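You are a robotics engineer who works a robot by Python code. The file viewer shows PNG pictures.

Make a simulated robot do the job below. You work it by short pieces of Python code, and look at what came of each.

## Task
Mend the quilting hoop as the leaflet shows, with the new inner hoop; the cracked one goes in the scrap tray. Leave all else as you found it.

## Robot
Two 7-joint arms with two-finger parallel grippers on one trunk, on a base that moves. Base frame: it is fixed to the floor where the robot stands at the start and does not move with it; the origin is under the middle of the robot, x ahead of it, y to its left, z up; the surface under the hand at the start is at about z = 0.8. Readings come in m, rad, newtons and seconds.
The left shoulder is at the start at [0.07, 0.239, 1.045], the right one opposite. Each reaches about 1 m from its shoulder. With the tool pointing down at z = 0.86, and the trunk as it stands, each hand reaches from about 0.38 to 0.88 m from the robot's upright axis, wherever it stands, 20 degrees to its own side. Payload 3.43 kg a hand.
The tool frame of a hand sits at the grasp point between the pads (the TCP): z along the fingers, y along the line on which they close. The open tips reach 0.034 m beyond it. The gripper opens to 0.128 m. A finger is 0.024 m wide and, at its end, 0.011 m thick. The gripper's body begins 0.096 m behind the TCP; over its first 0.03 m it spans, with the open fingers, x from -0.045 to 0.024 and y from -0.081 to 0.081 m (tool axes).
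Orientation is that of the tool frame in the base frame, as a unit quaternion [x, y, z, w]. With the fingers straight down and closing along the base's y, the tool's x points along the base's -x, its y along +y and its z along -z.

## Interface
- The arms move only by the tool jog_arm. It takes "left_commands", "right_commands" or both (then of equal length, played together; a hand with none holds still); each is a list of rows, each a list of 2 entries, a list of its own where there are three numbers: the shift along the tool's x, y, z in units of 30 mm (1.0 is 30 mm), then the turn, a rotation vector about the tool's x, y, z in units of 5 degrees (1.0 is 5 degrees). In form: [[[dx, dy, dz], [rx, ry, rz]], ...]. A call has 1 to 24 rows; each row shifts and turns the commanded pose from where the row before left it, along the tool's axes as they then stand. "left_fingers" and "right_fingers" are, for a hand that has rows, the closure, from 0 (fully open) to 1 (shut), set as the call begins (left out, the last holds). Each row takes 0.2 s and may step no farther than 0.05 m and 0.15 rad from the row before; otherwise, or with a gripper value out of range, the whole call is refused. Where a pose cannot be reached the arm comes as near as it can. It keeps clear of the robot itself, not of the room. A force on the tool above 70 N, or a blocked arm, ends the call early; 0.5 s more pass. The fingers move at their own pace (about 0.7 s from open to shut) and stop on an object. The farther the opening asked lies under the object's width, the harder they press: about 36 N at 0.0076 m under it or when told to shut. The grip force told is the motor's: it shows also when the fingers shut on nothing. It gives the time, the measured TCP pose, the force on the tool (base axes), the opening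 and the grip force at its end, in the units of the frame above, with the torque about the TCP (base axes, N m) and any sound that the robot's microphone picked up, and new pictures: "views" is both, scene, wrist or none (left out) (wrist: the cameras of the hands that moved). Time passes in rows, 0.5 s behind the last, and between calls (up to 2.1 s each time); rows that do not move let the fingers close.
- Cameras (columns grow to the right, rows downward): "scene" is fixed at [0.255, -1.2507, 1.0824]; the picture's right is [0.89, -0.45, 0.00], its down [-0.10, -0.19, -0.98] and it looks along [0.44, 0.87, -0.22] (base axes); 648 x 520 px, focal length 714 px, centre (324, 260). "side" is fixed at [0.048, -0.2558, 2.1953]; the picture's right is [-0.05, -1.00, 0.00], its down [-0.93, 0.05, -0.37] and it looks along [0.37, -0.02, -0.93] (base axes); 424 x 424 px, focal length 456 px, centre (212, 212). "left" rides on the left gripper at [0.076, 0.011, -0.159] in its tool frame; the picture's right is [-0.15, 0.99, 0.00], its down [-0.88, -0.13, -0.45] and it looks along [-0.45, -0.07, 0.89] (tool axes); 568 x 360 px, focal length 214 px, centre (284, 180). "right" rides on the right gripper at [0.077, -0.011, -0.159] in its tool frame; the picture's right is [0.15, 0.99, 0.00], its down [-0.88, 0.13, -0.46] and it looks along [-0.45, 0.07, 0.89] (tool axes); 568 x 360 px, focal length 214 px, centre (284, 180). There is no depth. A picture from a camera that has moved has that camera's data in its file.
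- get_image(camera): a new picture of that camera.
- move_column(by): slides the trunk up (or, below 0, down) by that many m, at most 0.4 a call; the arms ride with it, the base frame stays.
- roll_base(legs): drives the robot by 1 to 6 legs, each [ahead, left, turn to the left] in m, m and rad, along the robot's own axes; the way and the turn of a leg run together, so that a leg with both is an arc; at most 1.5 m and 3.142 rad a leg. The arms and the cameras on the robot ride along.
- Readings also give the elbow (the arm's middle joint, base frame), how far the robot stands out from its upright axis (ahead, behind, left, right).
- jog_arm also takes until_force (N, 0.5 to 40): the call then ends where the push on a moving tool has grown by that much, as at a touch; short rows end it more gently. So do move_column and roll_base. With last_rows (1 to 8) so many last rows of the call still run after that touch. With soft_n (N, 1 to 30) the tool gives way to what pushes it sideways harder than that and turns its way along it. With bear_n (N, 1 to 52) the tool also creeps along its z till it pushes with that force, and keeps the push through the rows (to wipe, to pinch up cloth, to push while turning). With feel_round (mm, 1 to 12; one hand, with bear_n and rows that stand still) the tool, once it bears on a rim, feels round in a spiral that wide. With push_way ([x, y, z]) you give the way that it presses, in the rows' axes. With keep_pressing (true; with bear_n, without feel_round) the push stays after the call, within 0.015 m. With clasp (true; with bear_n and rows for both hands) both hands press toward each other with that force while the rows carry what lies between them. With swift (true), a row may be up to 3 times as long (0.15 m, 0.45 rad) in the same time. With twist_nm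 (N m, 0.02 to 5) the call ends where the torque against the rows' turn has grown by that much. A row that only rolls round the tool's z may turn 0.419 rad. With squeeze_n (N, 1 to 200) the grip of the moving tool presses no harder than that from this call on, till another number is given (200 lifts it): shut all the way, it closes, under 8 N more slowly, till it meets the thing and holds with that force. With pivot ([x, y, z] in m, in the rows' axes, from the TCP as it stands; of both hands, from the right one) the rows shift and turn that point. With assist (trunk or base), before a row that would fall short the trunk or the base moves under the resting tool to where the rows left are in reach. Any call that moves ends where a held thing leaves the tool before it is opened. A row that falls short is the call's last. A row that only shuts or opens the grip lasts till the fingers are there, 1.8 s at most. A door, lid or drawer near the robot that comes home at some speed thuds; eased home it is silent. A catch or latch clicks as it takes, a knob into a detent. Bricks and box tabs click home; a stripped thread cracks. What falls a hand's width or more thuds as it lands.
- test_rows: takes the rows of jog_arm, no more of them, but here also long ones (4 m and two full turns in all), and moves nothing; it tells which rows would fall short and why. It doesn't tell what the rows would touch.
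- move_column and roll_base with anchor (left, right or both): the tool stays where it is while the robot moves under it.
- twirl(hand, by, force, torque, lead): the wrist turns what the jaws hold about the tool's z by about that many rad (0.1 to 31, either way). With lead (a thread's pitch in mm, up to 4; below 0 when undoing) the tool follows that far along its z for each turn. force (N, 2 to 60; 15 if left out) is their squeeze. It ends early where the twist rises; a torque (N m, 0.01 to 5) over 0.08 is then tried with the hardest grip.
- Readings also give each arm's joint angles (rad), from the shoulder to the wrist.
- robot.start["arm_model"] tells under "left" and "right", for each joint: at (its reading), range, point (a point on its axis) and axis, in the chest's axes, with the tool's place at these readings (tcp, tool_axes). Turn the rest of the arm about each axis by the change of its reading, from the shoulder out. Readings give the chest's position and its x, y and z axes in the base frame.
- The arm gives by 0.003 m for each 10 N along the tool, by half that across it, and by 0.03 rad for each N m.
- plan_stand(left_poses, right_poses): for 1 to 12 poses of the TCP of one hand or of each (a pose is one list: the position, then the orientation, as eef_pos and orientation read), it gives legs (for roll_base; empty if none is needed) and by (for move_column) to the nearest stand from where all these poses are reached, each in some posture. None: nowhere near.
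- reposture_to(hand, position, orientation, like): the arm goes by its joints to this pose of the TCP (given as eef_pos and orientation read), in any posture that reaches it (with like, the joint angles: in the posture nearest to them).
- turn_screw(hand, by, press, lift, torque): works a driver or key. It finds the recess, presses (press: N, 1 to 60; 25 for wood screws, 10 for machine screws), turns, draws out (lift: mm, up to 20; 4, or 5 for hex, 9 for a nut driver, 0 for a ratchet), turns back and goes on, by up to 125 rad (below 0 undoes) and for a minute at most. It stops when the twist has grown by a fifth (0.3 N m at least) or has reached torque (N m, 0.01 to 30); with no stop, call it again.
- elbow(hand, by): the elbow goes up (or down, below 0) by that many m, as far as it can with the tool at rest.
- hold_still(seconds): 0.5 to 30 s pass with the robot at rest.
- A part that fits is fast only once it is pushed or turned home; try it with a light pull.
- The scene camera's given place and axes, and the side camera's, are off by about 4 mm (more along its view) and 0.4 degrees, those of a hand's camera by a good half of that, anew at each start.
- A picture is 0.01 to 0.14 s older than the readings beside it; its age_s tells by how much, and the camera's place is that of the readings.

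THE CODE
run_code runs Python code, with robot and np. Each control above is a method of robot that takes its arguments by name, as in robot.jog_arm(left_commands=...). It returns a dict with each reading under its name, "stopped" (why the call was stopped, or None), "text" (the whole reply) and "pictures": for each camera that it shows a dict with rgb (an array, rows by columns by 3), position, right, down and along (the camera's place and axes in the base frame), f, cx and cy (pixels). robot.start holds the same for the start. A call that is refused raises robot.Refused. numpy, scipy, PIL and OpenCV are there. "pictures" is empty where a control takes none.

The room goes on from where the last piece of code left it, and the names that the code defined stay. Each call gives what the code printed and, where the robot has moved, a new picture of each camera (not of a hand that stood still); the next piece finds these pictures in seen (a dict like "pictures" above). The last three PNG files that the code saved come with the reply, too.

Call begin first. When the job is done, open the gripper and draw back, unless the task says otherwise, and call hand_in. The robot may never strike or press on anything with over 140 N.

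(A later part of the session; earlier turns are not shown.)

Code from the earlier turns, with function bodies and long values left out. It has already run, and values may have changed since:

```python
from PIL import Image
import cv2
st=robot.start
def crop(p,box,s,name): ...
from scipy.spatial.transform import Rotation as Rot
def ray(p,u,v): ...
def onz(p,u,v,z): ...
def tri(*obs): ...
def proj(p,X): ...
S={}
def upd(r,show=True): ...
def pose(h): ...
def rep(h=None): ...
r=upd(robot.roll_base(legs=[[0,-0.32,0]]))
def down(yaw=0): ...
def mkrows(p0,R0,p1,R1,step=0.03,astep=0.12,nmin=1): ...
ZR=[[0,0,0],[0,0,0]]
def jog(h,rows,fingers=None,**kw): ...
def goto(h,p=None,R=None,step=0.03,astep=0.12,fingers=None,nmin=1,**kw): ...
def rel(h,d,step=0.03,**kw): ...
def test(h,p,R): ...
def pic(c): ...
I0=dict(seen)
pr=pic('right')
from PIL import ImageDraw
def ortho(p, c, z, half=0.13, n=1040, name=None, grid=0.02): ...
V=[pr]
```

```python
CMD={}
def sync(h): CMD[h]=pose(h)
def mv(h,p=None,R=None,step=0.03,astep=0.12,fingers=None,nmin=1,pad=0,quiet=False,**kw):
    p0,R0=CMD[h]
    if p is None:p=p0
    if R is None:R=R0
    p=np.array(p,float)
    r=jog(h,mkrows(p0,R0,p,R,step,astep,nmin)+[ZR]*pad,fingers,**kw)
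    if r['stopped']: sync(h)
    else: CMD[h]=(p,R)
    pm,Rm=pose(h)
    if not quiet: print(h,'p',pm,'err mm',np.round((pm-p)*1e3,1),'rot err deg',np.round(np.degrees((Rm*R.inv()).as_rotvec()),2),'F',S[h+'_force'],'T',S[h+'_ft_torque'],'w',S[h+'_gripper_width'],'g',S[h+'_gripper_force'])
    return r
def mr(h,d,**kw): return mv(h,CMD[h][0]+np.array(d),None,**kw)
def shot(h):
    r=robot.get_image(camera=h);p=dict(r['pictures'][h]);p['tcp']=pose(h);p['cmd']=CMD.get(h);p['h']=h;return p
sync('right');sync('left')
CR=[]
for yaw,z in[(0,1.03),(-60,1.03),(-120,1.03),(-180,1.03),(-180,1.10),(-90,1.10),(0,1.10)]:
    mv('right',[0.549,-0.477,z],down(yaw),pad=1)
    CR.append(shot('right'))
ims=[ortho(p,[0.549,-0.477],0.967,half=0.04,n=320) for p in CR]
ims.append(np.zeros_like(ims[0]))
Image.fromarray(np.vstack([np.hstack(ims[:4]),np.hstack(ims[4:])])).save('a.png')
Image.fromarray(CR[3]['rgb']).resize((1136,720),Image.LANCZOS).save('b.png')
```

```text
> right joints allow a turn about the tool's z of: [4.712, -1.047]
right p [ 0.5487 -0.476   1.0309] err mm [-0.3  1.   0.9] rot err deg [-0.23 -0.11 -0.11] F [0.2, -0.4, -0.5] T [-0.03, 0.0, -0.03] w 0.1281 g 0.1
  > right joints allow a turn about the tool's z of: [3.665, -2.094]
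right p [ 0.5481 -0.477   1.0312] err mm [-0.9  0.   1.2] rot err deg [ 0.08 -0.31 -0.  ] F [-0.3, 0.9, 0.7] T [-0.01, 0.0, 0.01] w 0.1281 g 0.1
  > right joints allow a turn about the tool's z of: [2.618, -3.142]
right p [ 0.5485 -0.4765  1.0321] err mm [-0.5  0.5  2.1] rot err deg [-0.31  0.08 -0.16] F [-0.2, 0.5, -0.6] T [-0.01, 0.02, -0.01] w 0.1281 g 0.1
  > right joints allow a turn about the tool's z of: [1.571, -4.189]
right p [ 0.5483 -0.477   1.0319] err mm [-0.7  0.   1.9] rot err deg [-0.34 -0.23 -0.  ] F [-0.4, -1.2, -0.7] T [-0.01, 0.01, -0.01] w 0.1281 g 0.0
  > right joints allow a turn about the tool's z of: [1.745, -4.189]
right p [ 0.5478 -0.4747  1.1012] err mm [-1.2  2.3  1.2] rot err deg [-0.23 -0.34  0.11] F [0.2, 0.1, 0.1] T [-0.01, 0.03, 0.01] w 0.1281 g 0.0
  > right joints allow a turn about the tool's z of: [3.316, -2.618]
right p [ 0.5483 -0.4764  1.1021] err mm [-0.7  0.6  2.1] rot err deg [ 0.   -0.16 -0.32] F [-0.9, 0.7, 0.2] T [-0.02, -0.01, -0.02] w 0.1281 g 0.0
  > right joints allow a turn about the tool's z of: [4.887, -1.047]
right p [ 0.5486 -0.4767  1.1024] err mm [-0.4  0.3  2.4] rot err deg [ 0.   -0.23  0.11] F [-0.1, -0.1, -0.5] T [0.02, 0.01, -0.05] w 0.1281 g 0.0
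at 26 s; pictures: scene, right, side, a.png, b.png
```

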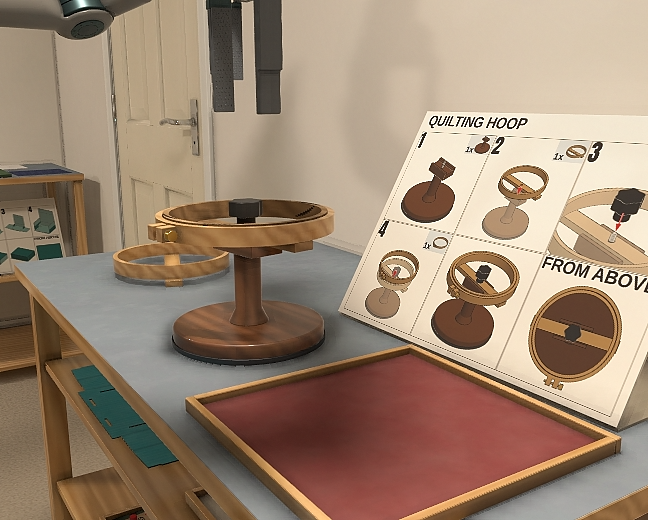

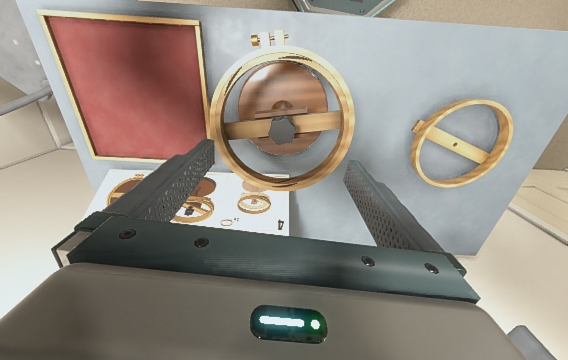

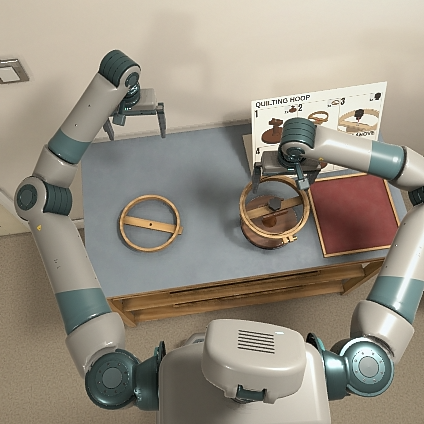

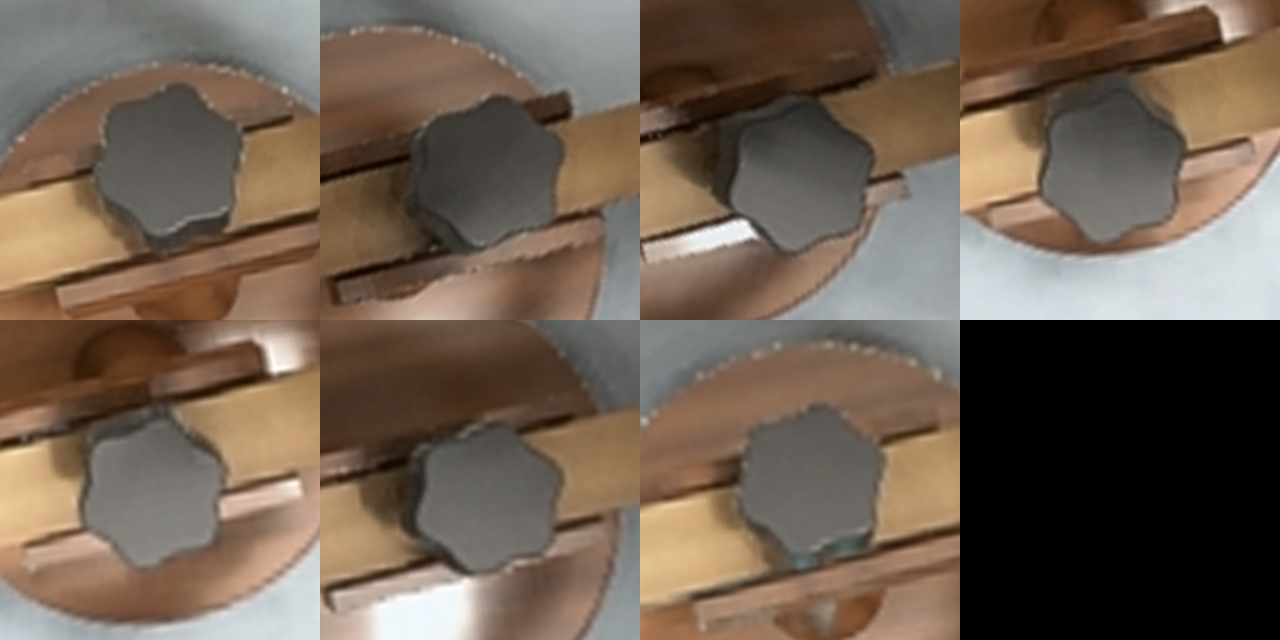

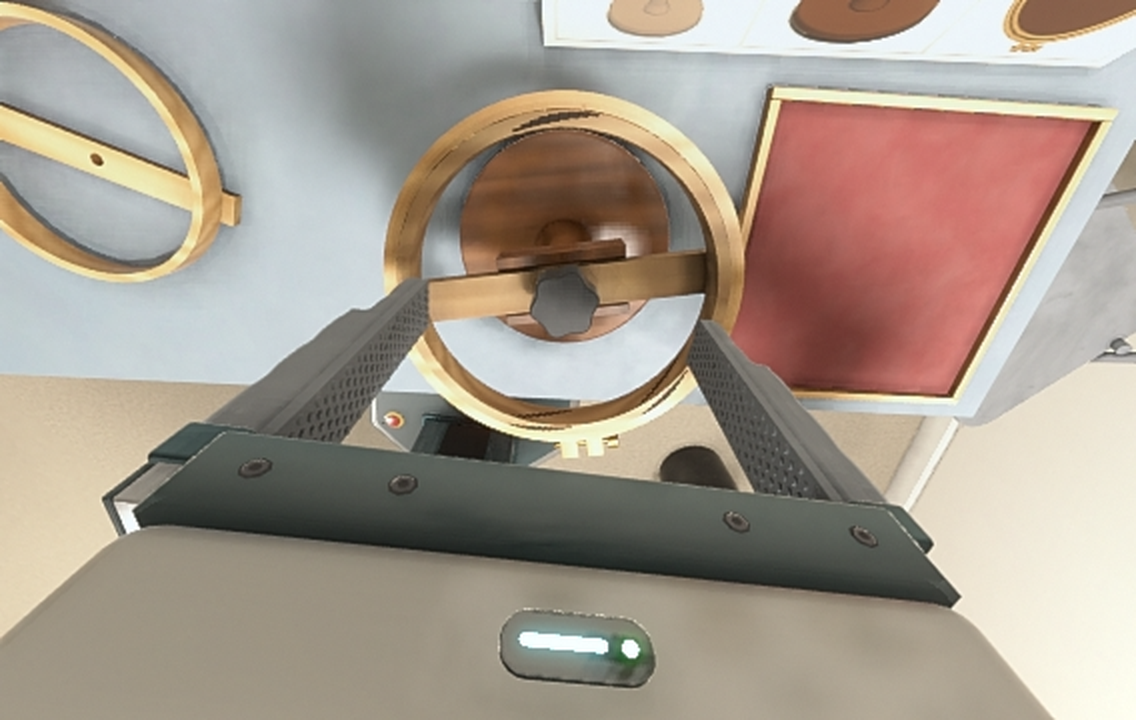

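```python
def tp(h,v,P=None):
    p,R=P or pose(h);return p+R.apply(v)
# finger tips in the hand picture
p=CR[0]
for v in [(0.012,-0.064,0.034),(0.012,0.064,0.034),(-0.012,-0.064,0.034),(-0.012,0.064,0.034),(0.012,-0.075,0.034),(0.012,0.075,0.034)]:
    print(v,proj(p,tp('right',v,p['tcp'])))
crop(p,(180,125,380,200),6,'a.png')
mv('right',[0.548,-0.477,1.015],down(-76),pad=1)
sc=pic('scene')
I=Image.fromarray(sc['rgb']).crop((130,130,360,290)).resize((1380,960),Image.LANCZOS);d=ImageDraw.Draw(I)
for sx in(-1,1):
  for y in(-.075,-.064,.064,.075):
    u,v=(proj(sc,tp('right',(0.012*sx,y,0.034)))-[130,130])*6;d.ellipse([u-2,v-2,u+2,v+2],fill='red')
for z,rr,col in[(0.96,0.1,'blue'),(0.94,0.1,'blue'),(0.967,0.019,'lime')]:
  for a in np.radians(np.arange(0,360,6)):
    u,v=(proj(sc,[0.5475+rr*np.cos(a),-0.477+rr*np.sin(a),z])-[130,130])*6;d.ellipse([u-1,v-1,u+1,v+1],fill=col)
I.save('b.png')
```

```text
(0.012, -0.064, 0.034) [218.339  137.0493]
(0.012, 0.064, 0.034) [353.1402 156.3296]
(-0.012, -0.064, 0.034) [218.1362 161.0689]
(-0.012, 0.064, 0.034) [346.1624 178.4219]
(0.012, -0.075, 0.034) [206.2015 135.3133]
(0.012, 0.075, 0.034) [364.1987 157.9113]
  > right joints allow a turn about the tool's z of: [3.491, -2.443]
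right p [ 0.5478 -0.4763  1.0166] err mm [-0.2  0.7  1.6] rot err deg [-0.41  0.03 -0.03] F [-0.2, 0.4, -0.3] T [0.03, -0.02, -0.01] w 0.1281 g 0.0
at 29 s; pictures: scene, right, side, a.png, b.png
```

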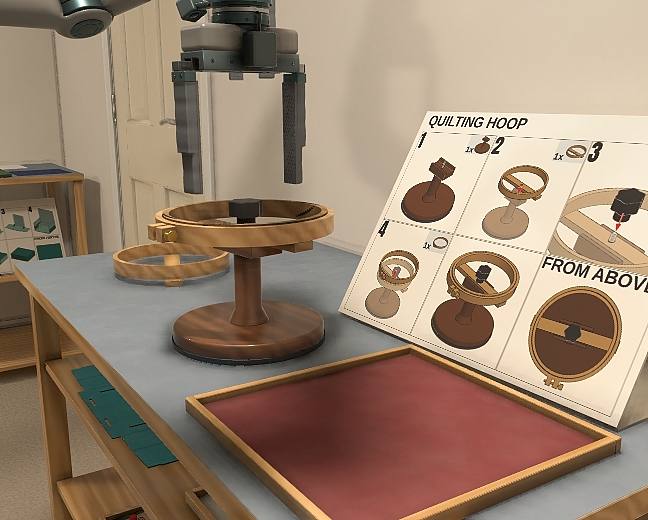

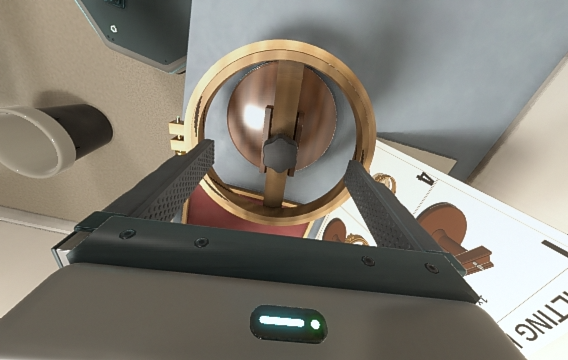

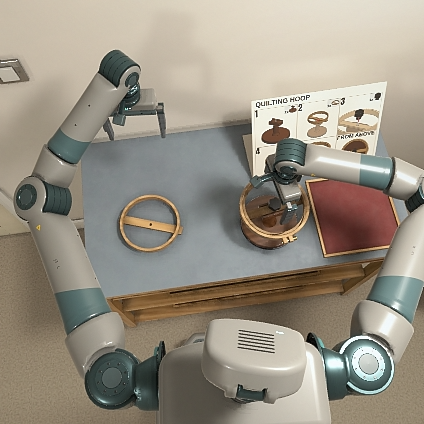

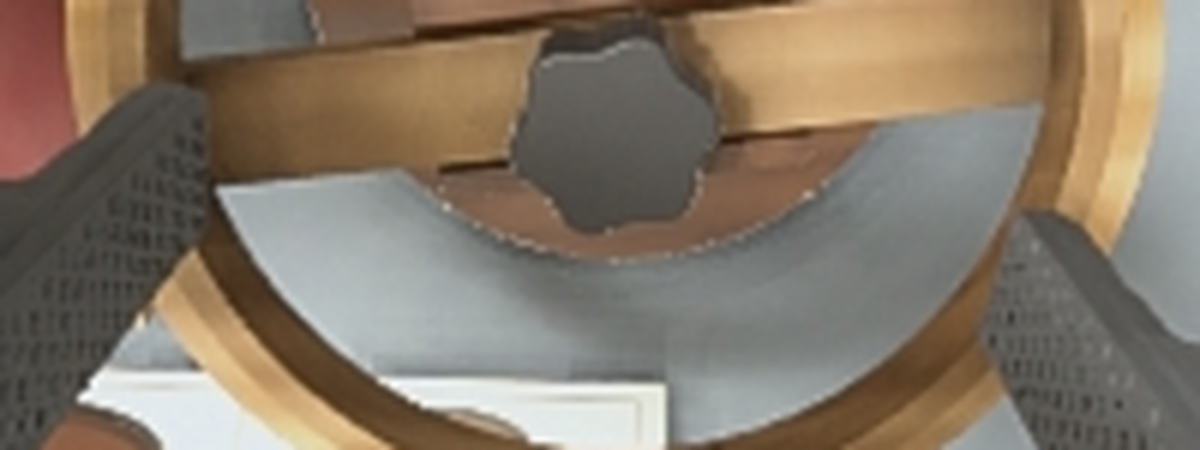

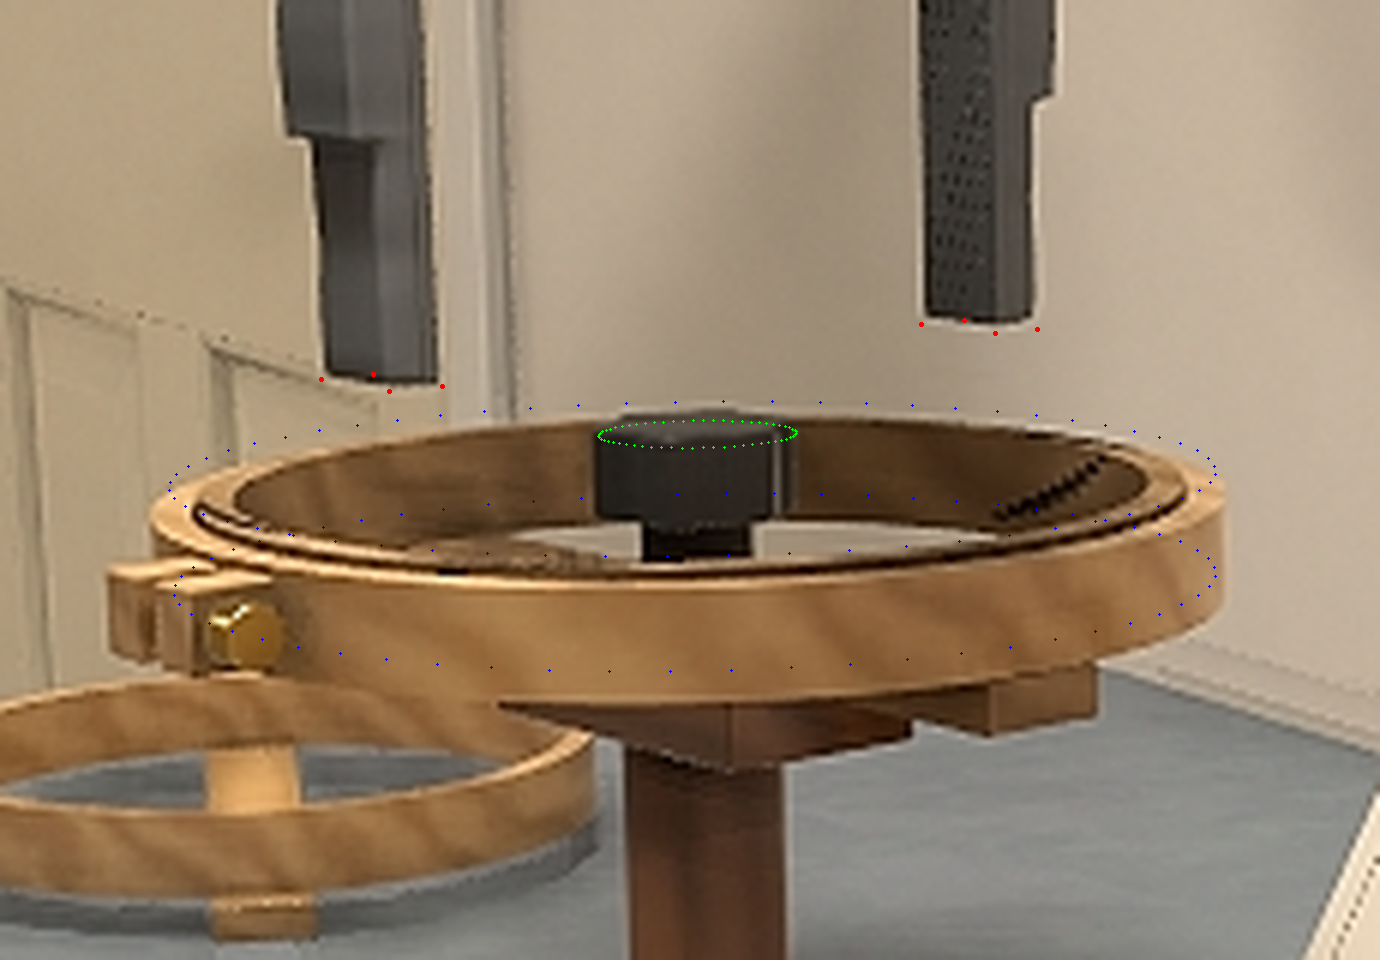

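```python
COR={'right':np.array([0.001,0.0026,0.0]),'left':np.zeros(3)}
_shot=shot
def shot(h):
    p=_shot(h);p['position']=np.array(p['position'])+p['tcp'][1].apply(COR[h]);return p
C=np.array([0.5475,-0.477]);A=np.radians(14)
U=np.array([-np.cos(A),-np.sin(A)]);T=np.array([-np.sin(A),np.cos(A)])
G=C+U*0.114+T*(-0.0055);print(G)
def clo(w): return float(1-w/0.128)
mv('right',[G[0],G[1],1.01],down(14),fingers=clo(0.075),pad=2)
p=shot('right')
im=ortho(p,G,0.944,half=0.06,n=960,name='a.png',grid=0.01)
def mark(name,c,half,n,pts,col='red'):
    I=Image.open(name);d=ImageDraw.Draw(I);s=2*half/n
    for q in pts:
        j=(c[1]+half-q[1])/s;i=(c[0]+half-q[0])/s;d.ellipse([j-3,i-3,j+3,i+3],fill=col)
    I.save(name)
mark('a.png',G,0.06,960,[tp('right',(sx*0.012,y,0.066)) for sx in(-1,0,1) for y in(-.0485,-.0375,0,.0375,.0485)])
ortho(I0['side'],[0.65,-0.4],0.8,half=0.55,n=1100,name='b.png',grid=0.1)
```

```text
[ 0.4382 -0.5099]
  > right joints allow a turn about the tool's z of: [4.712, -1.047]
right p [ 0.4378 -0.5094  1.0101] err mm [-0.4  0.5  0.1] rot err deg [ 0.14 -0.21  0.02] F [1.2, 0.0, -0.4] T [0.02, 0.01, 0.04] w 0.0752 g 0.0
at 32 s; pictures: scene, right, side, a.png, b.png
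```

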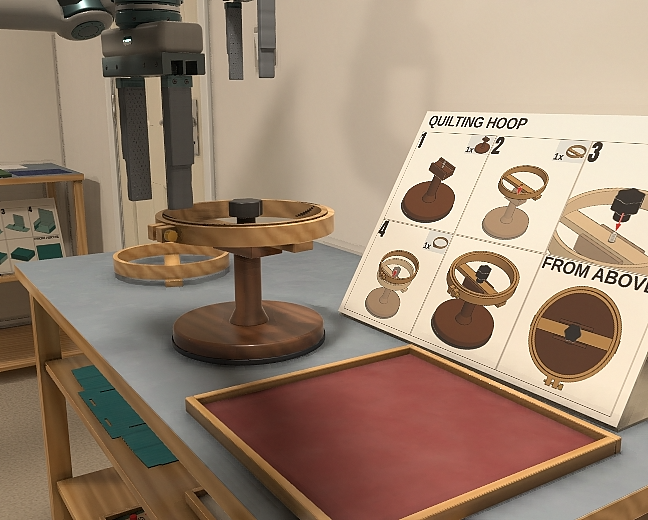

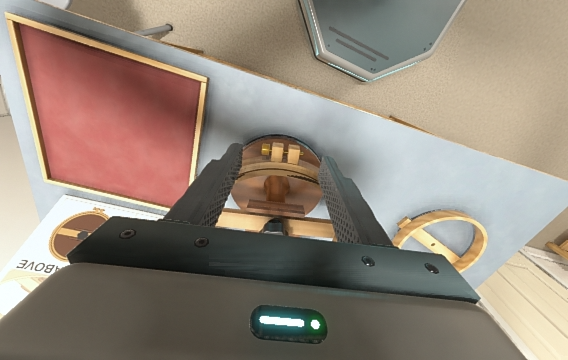

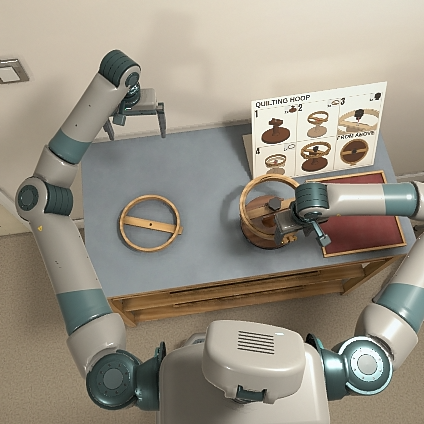

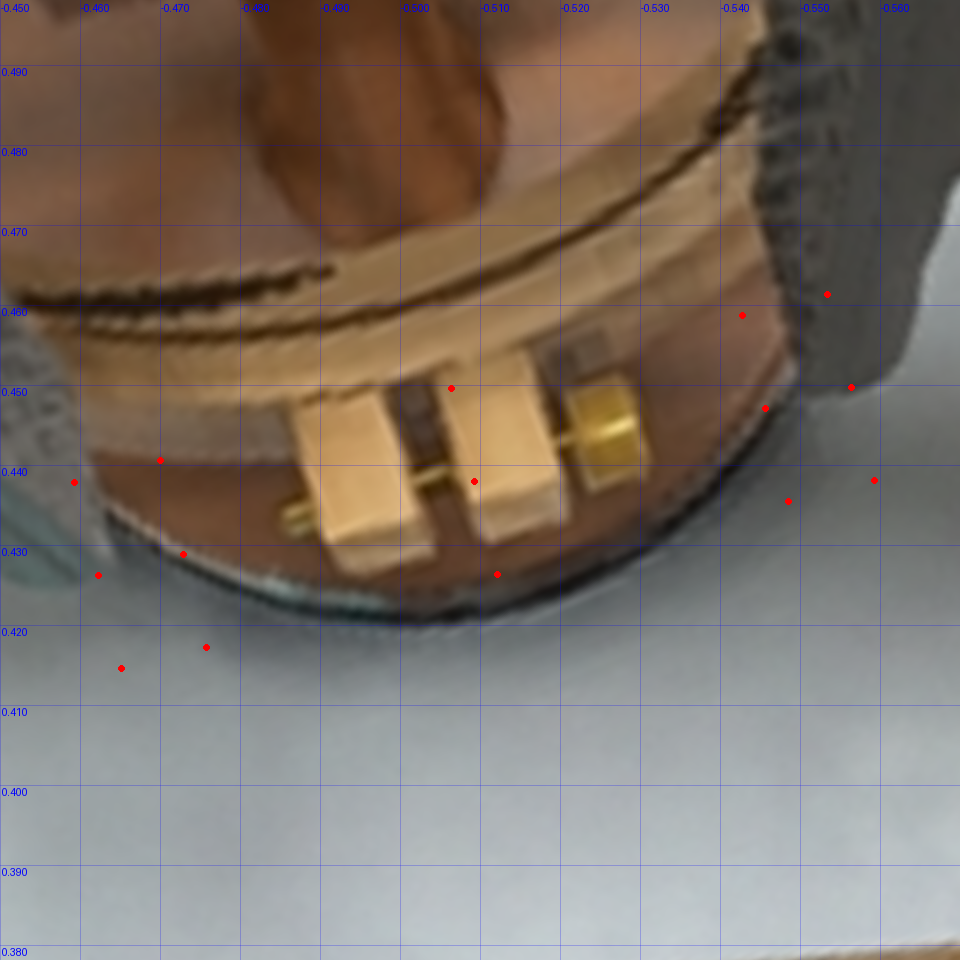

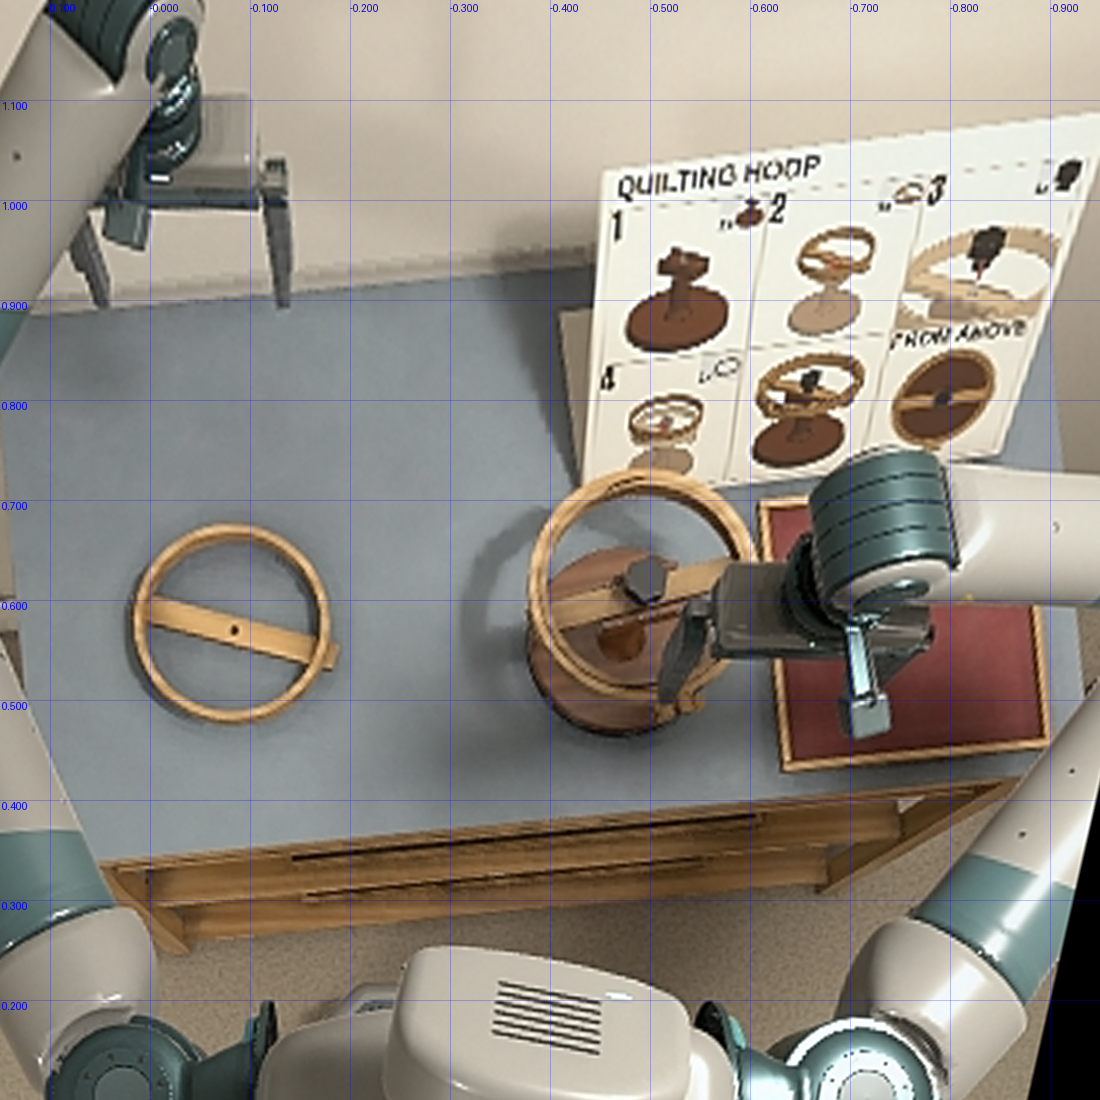

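```python
V.append(p)
mv('right',[G[0]-0.001,G[1]+0.001,0.985],down(14),step=0.01,pad=1,until_force=4)
p=shot('right');V.append(p)
sc=pic('scene')
crop(sc,(110,170,230,270),9,'a.png')
crop(p,(220,120,350,220),8,'b.png')
```

```text
> right joints allow a turn about the tool's z of: [4.712, -1.047]
right p [ 0.4375 -0.5099  0.9852] err mm [ 0.3 -1.   0.2] rot err deg [ 0.14 -0.21  0.01] F [0.5, 0.1, -1.0] T [-0.02, -0.04, 0.01] w 0.0752 g 0.0
at 33 s; pictures: scene, right, side, a.png, b.png
```

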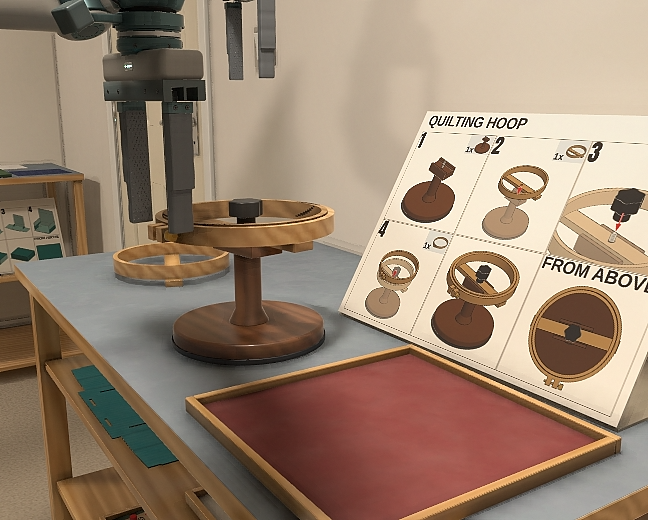

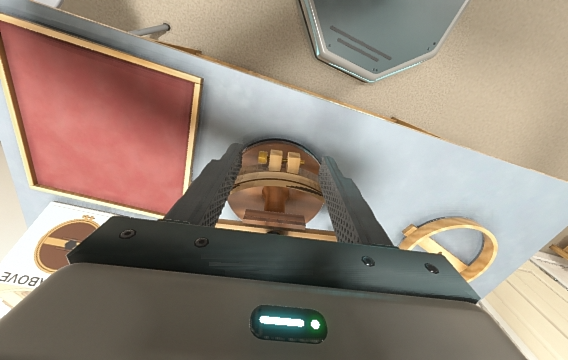

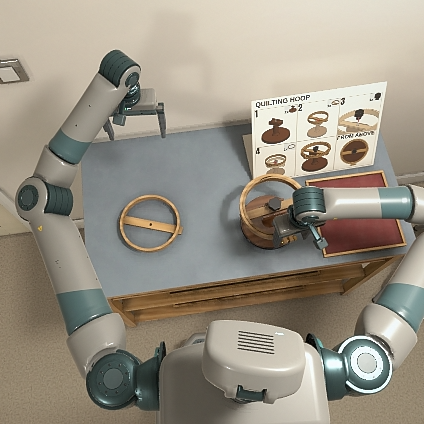

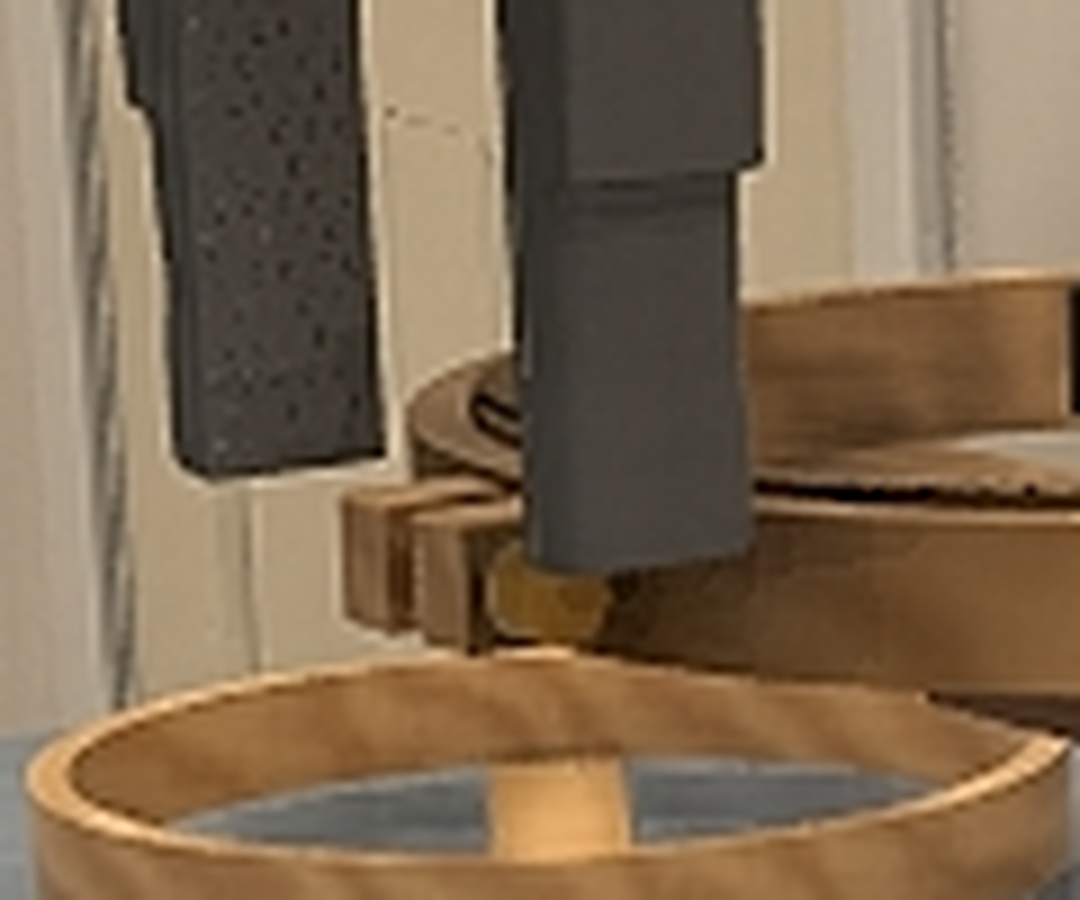

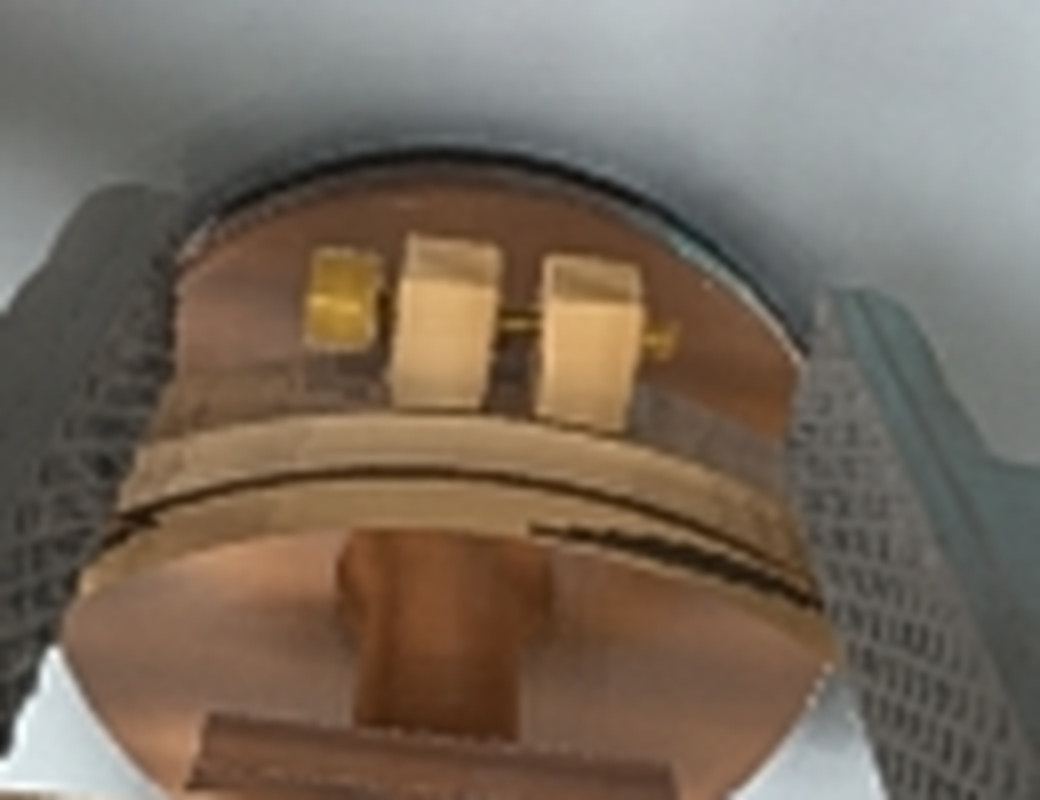

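```python
def intool(p,X):
    P,R=p['tcp'];return R.inv().apply(np.array(X)-P)
for nm,(u,v),z in[('ring edge',(250,428),.954),('ring edge',(330,415),.954),('ring edge',(510,415),.954),('ring edge',(660,445),.954),('ring edge',(760,490),.954),('gap',(420,471),.954),('inner edge',(420,530),.954),('head',(308,298),.944),('tip',(675,342),.944),('lugL',(400,278),.951),('lugR',(640,305),.951)]:
    X=onz(p,220+u/8,120+v/8,z);print(nm,X,intool(p,X),np.linalg.norm(X[:2]-C))
```

```text
ring edge [ 0.46   -0.5323  0.954 ] [-0.0162 -0.0272  0.0312] 0.10354695429741428
ring edge [ 0.4545 -0.5238  0.954 ] [-0.013  -0.0177  0.0312] 0.1040851035483057
ring edge [ 0.4461 -0.5035  0.954 ] [-0.0098  0.0041  0.0312] 0.10478043581686709
ring edge [ 0.4428 -0.4848  0.954 ] [-0.0111  0.023   0.0313] 0.10497387641891653
ring edge [ 0.4437 -0.4707  0.954 ] [-0.0154  0.0365  0.0313] 0.10396629915992006
gap [ 0.4575 -0.5109  0.954 ] [-0.019  -0.0059  0.0313] 0.09617212448362605
inner edge [ 0.4653 -0.5079  0.954 ] [-0.0273 -0.0048  0.0313] 0.08779635464366455
head [ 0.4452 -0.5311  0.944 ] [-0.0022 -0.0225  0.0412] 0.11568451895364446
tip [ 0.4331 -0.4864  0.944 ] [-0.0013  0.0238  0.0412] 0.11476141870975745
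lugL [ 0.4358 -0.522   0.951 ] [ 0.0047 -0.0114  0.0342] 0.1204395145306234
lugR [ 0.428  -0.4941  0.951 ] [0.0056 0.0176 0.0342] 0.12076152421895499
at 33 s; pictures: none, as the robot has not moved
```

```python
G=CMD['right'][0][:2]+U*0.0015+T*0.0005
mv('right',[G[0],G[1],0.9705],down(14),step=0.005,pad=1,until_force=4)
mv('right',fingers=1.0,pad=5,squeeze_n=12)
mv('right',fingers=1.0,pad=3,squeeze_n=200)
OUT_G=CMD['right']; OUT_meas=pose('right')
p=shot('right');OUT_pic=p
sc=pic('scene');OUT_sc=sc
crop(sc,(110,170,350,290),5,'a.png')
crop(p,(220,120,350,250),8,'b.png')
```

```text
> right joints allow a turn about the tool's z of: [4.887, -1.047]
right p [ 0.4365 -0.5082  0.9717] err mm [0.9 0.6 1.2] rot err deg [ 0.14 -0.21  0.02] F [1.1, -0.2, 0.4] T [0.0, 0.01, 0.01] w 0.0752 g 0.1
  > right joints allow a turn about the tool's z of: [4.887, -1.047]
right p [ 0.4361 -0.5098  0.9704] err mm [ 0.5 -1.  -0.1] rot err deg [-0.09 -0.24  0.14] F [-0.4, -0.1, -0.3] T [-0.06, 0.01, 0.02] w 0.0455 g 9.5
  > right joints allow a turn about the tool's z of: [4.887, -1.047]
right p [ 0.4362 -0.5097  0.9701] err mm [ 0.6 -0.9 -0.4] rot err deg [-0.09 -0.24  0.14] F [-0.7, -0.3, 0.5] T [0.02, -0.06, -0.01] w 0.0453 g 35.0
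at 39 s; pictures: scene, right, side, a.png, b.png
```

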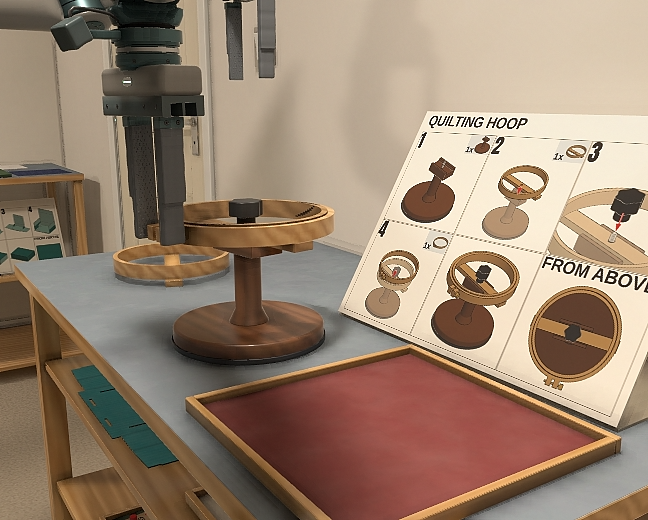

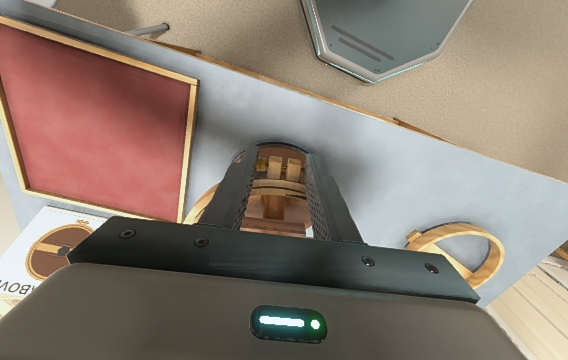

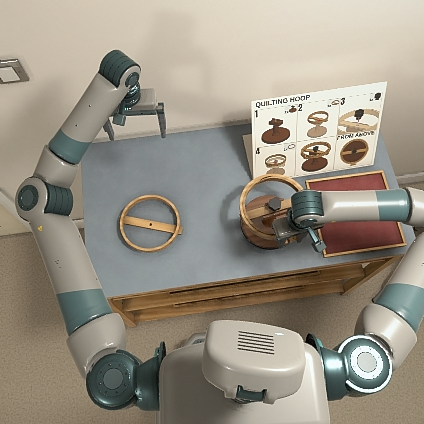

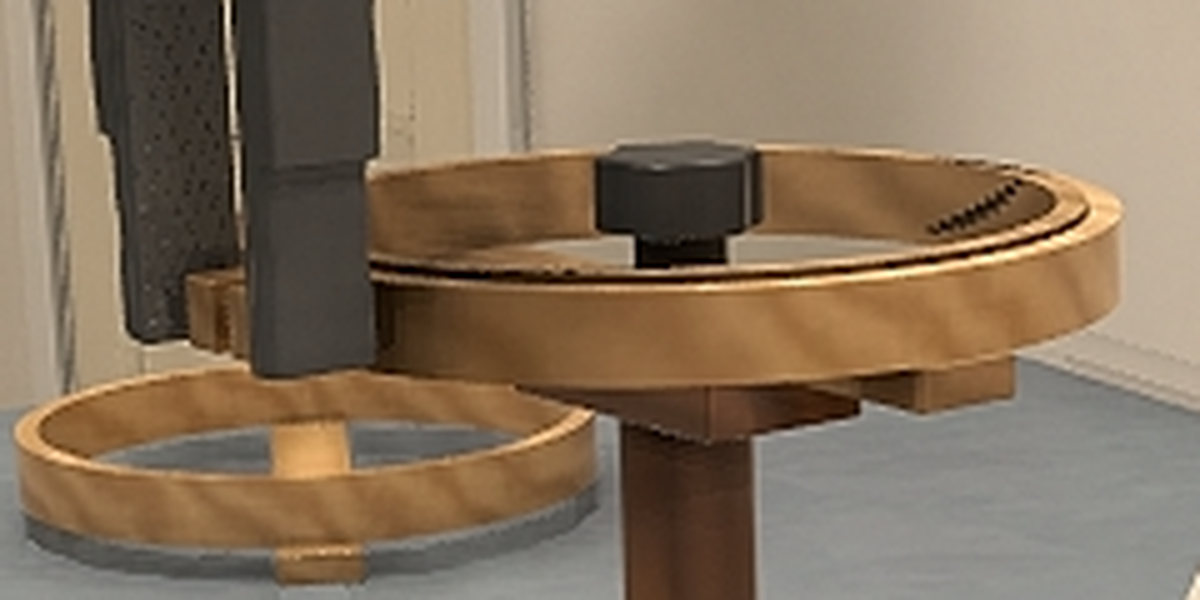

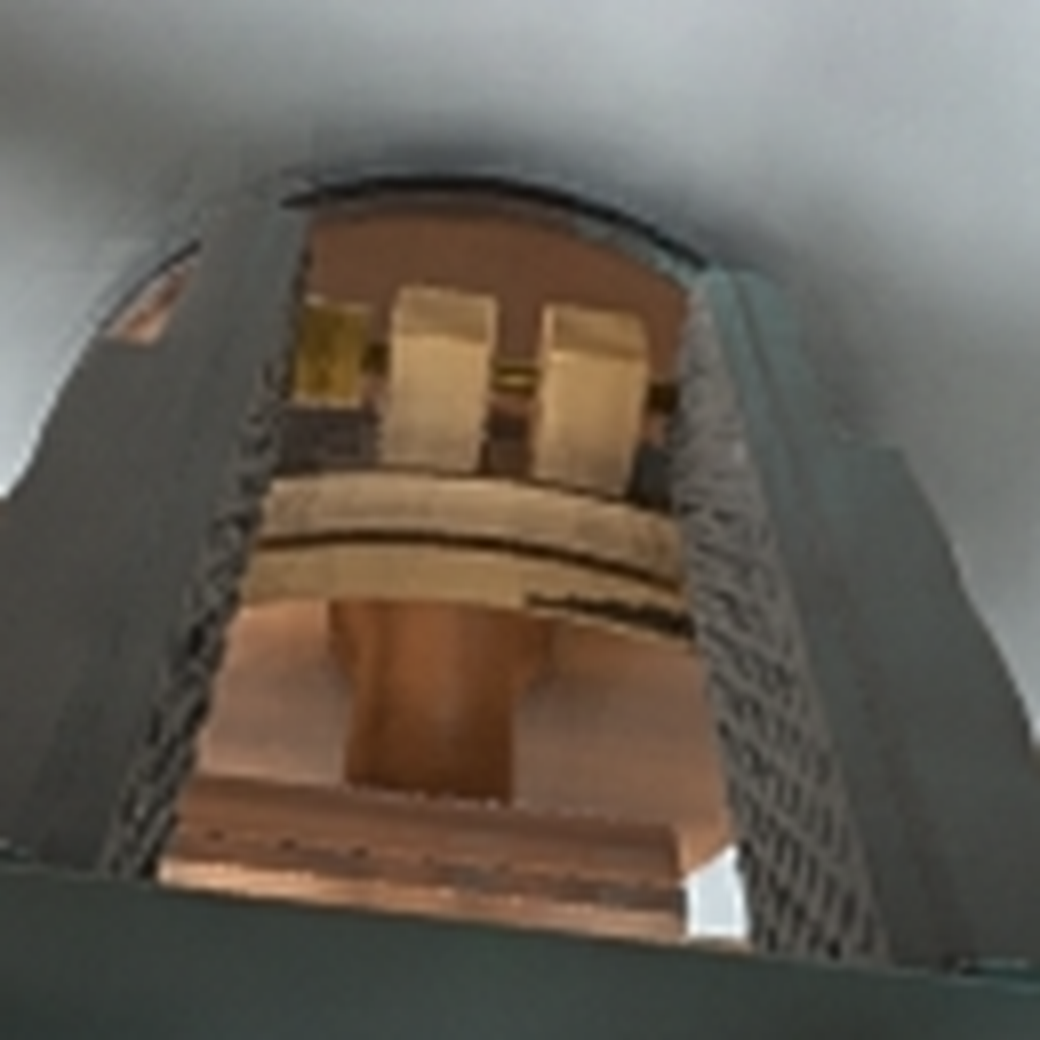

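```python
mr('right',[0,0,0.008],step=0.002,pad=3,until_force=6)
sc=pic('scene');crop(sc,(110,170,350,290),5,'a.png')
```

```text
> right joints allow a turn about the tool's z of: [4.887, -1.047]
right p [ 0.4378 -0.5095  0.9782] err mm [ 2.2 -0.7 -0.3] rot err deg [-0.23 -0.03  0.14] F [-0.3, -0.8, -0.3] T [0.0, 0.07, -0.02] w 0.0453 g 34.3
at 41 s; pictures: scene, right, side, a.png
```

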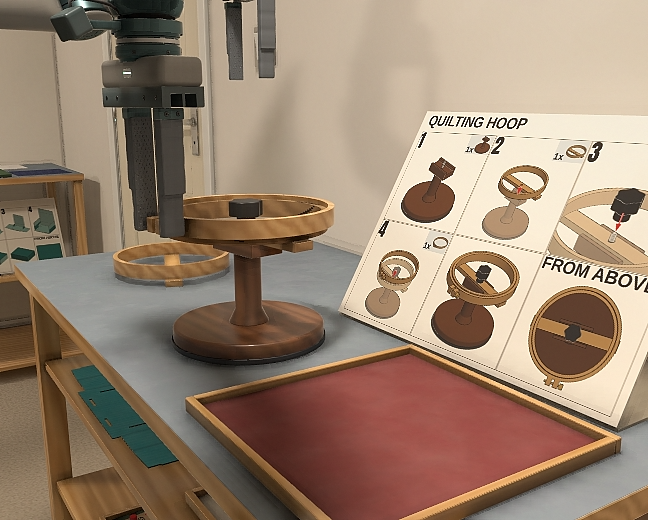

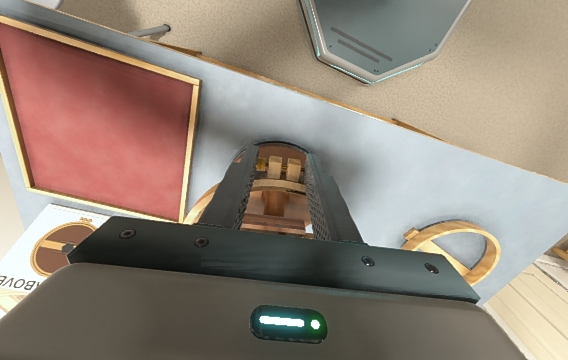

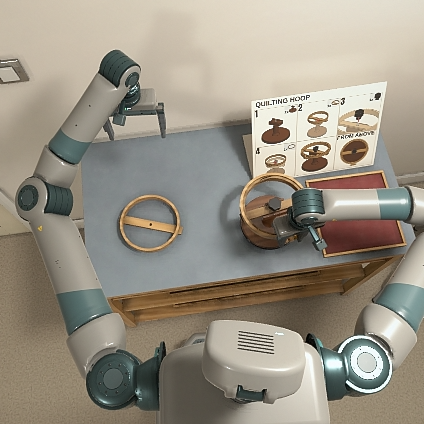

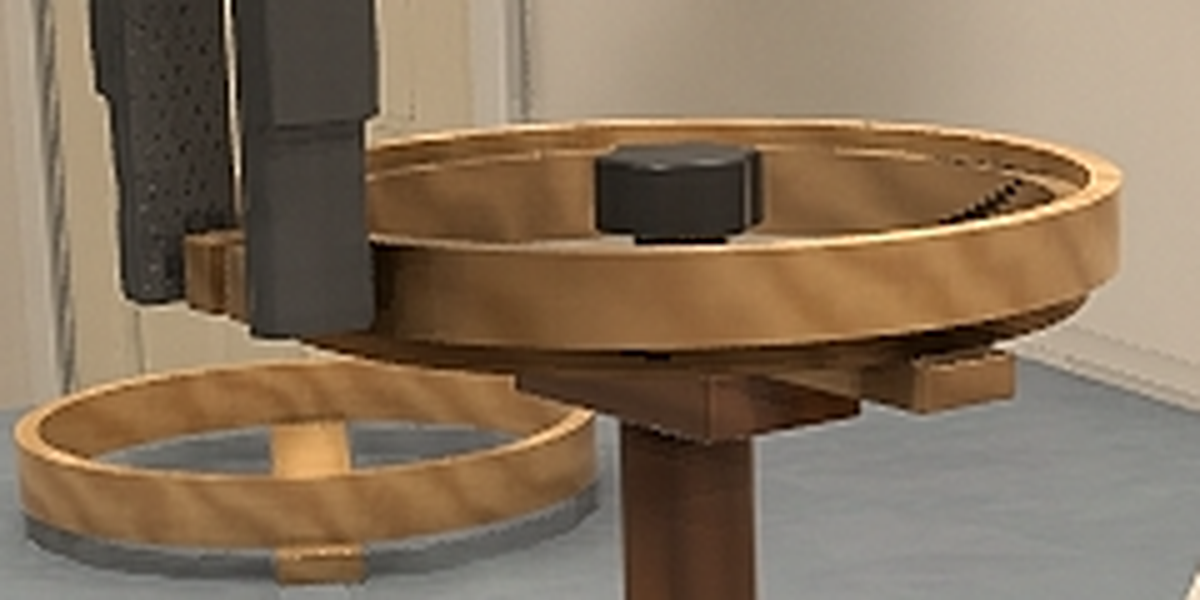

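```python
mr('right',[0,0,0.02],step=0.003,until_force=6)
mr('right',[0,0,0.035],step=0.007,pad=2,until_force=6)
sc1=pic('scene')
mv('left',[0.58,-0.02,1.10],down(0),step=0.025,pad=1)
sc2=pic('scene')
a=np.vstack([sc1['rgb'][120:290,110:350],sc2['rgb'][120:290,110:350]])
Image.fromarray(a).resize((840,1190),Image.LANCZOS).save('a.png')
test('right',[0.66,-0.30,1.03],down(14))
rep()
```

```text
> right joints allow a turn about the tool's z of: [4.712, -1.047]
right p [ 0.4356 -0.5071  0.9973] err mm [-0.   1.7 -1.2] rot err deg [-0.23 -0.03  0.14] F [0.4, -0.5, -0.7] T [-0.03, 0.09, 0.02] w 0.0453 g 34.3
  > right joints allow a turn about the tool's z of: [4.887, -1.047]
right p [ 0.4372 -0.5092  1.033 ] err mm [ 1.6 -0.4 -0.5] rot err deg [-0.23 -0.03  0.14] F [0.4, -0.2, -0.1] T [-0.03, 0.1, 0.03] w 0.0453 g 34.8
  > left joints allow a turn about the tool's z of: [3.84, -1.92]
left p [ 0.5783 -0.0187  1.1   ] err mm [-1.7  1.3  0. ] rot err deg [ 0.11 -0.11  0.  ] F [0.6, 0.7, 0.2] T [-0.01, -0.03, 0.0] w 0.1281 g 0.1
every row is in reach
left p [ 0.5783 -0.0187  1.1   ] z [ 0.002  0.002 -1.   ] y [-0.     1.     0.002] F [0.6, 0.7, 0.2] T [-0.01, -0.03, 0.0] w 0.1281 g 0.1 
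   q [1.606, 0.897, -1.374, 1.864, 1.651, -1.777, 0.977] elb [0.363, 0.2347, 1.2661]
right p [ 0.4357 -0.5083  1.0341] z [ 0.0005 -0.004  -1.    ] y [-0.2442  0.9697 -0.004 ] F [-0.1, 0.4, -1.7] T [-0.01, 0.04, 0.0] w 0.0453 g 34.6 
   q [1.574, 0.799, -1.501, 2.349, -1.524, 1.625, -1.836] elb [0.3923, -0.8426, 1.2545]
at 47 s; pictures: scene, right, left, side, a.png
```

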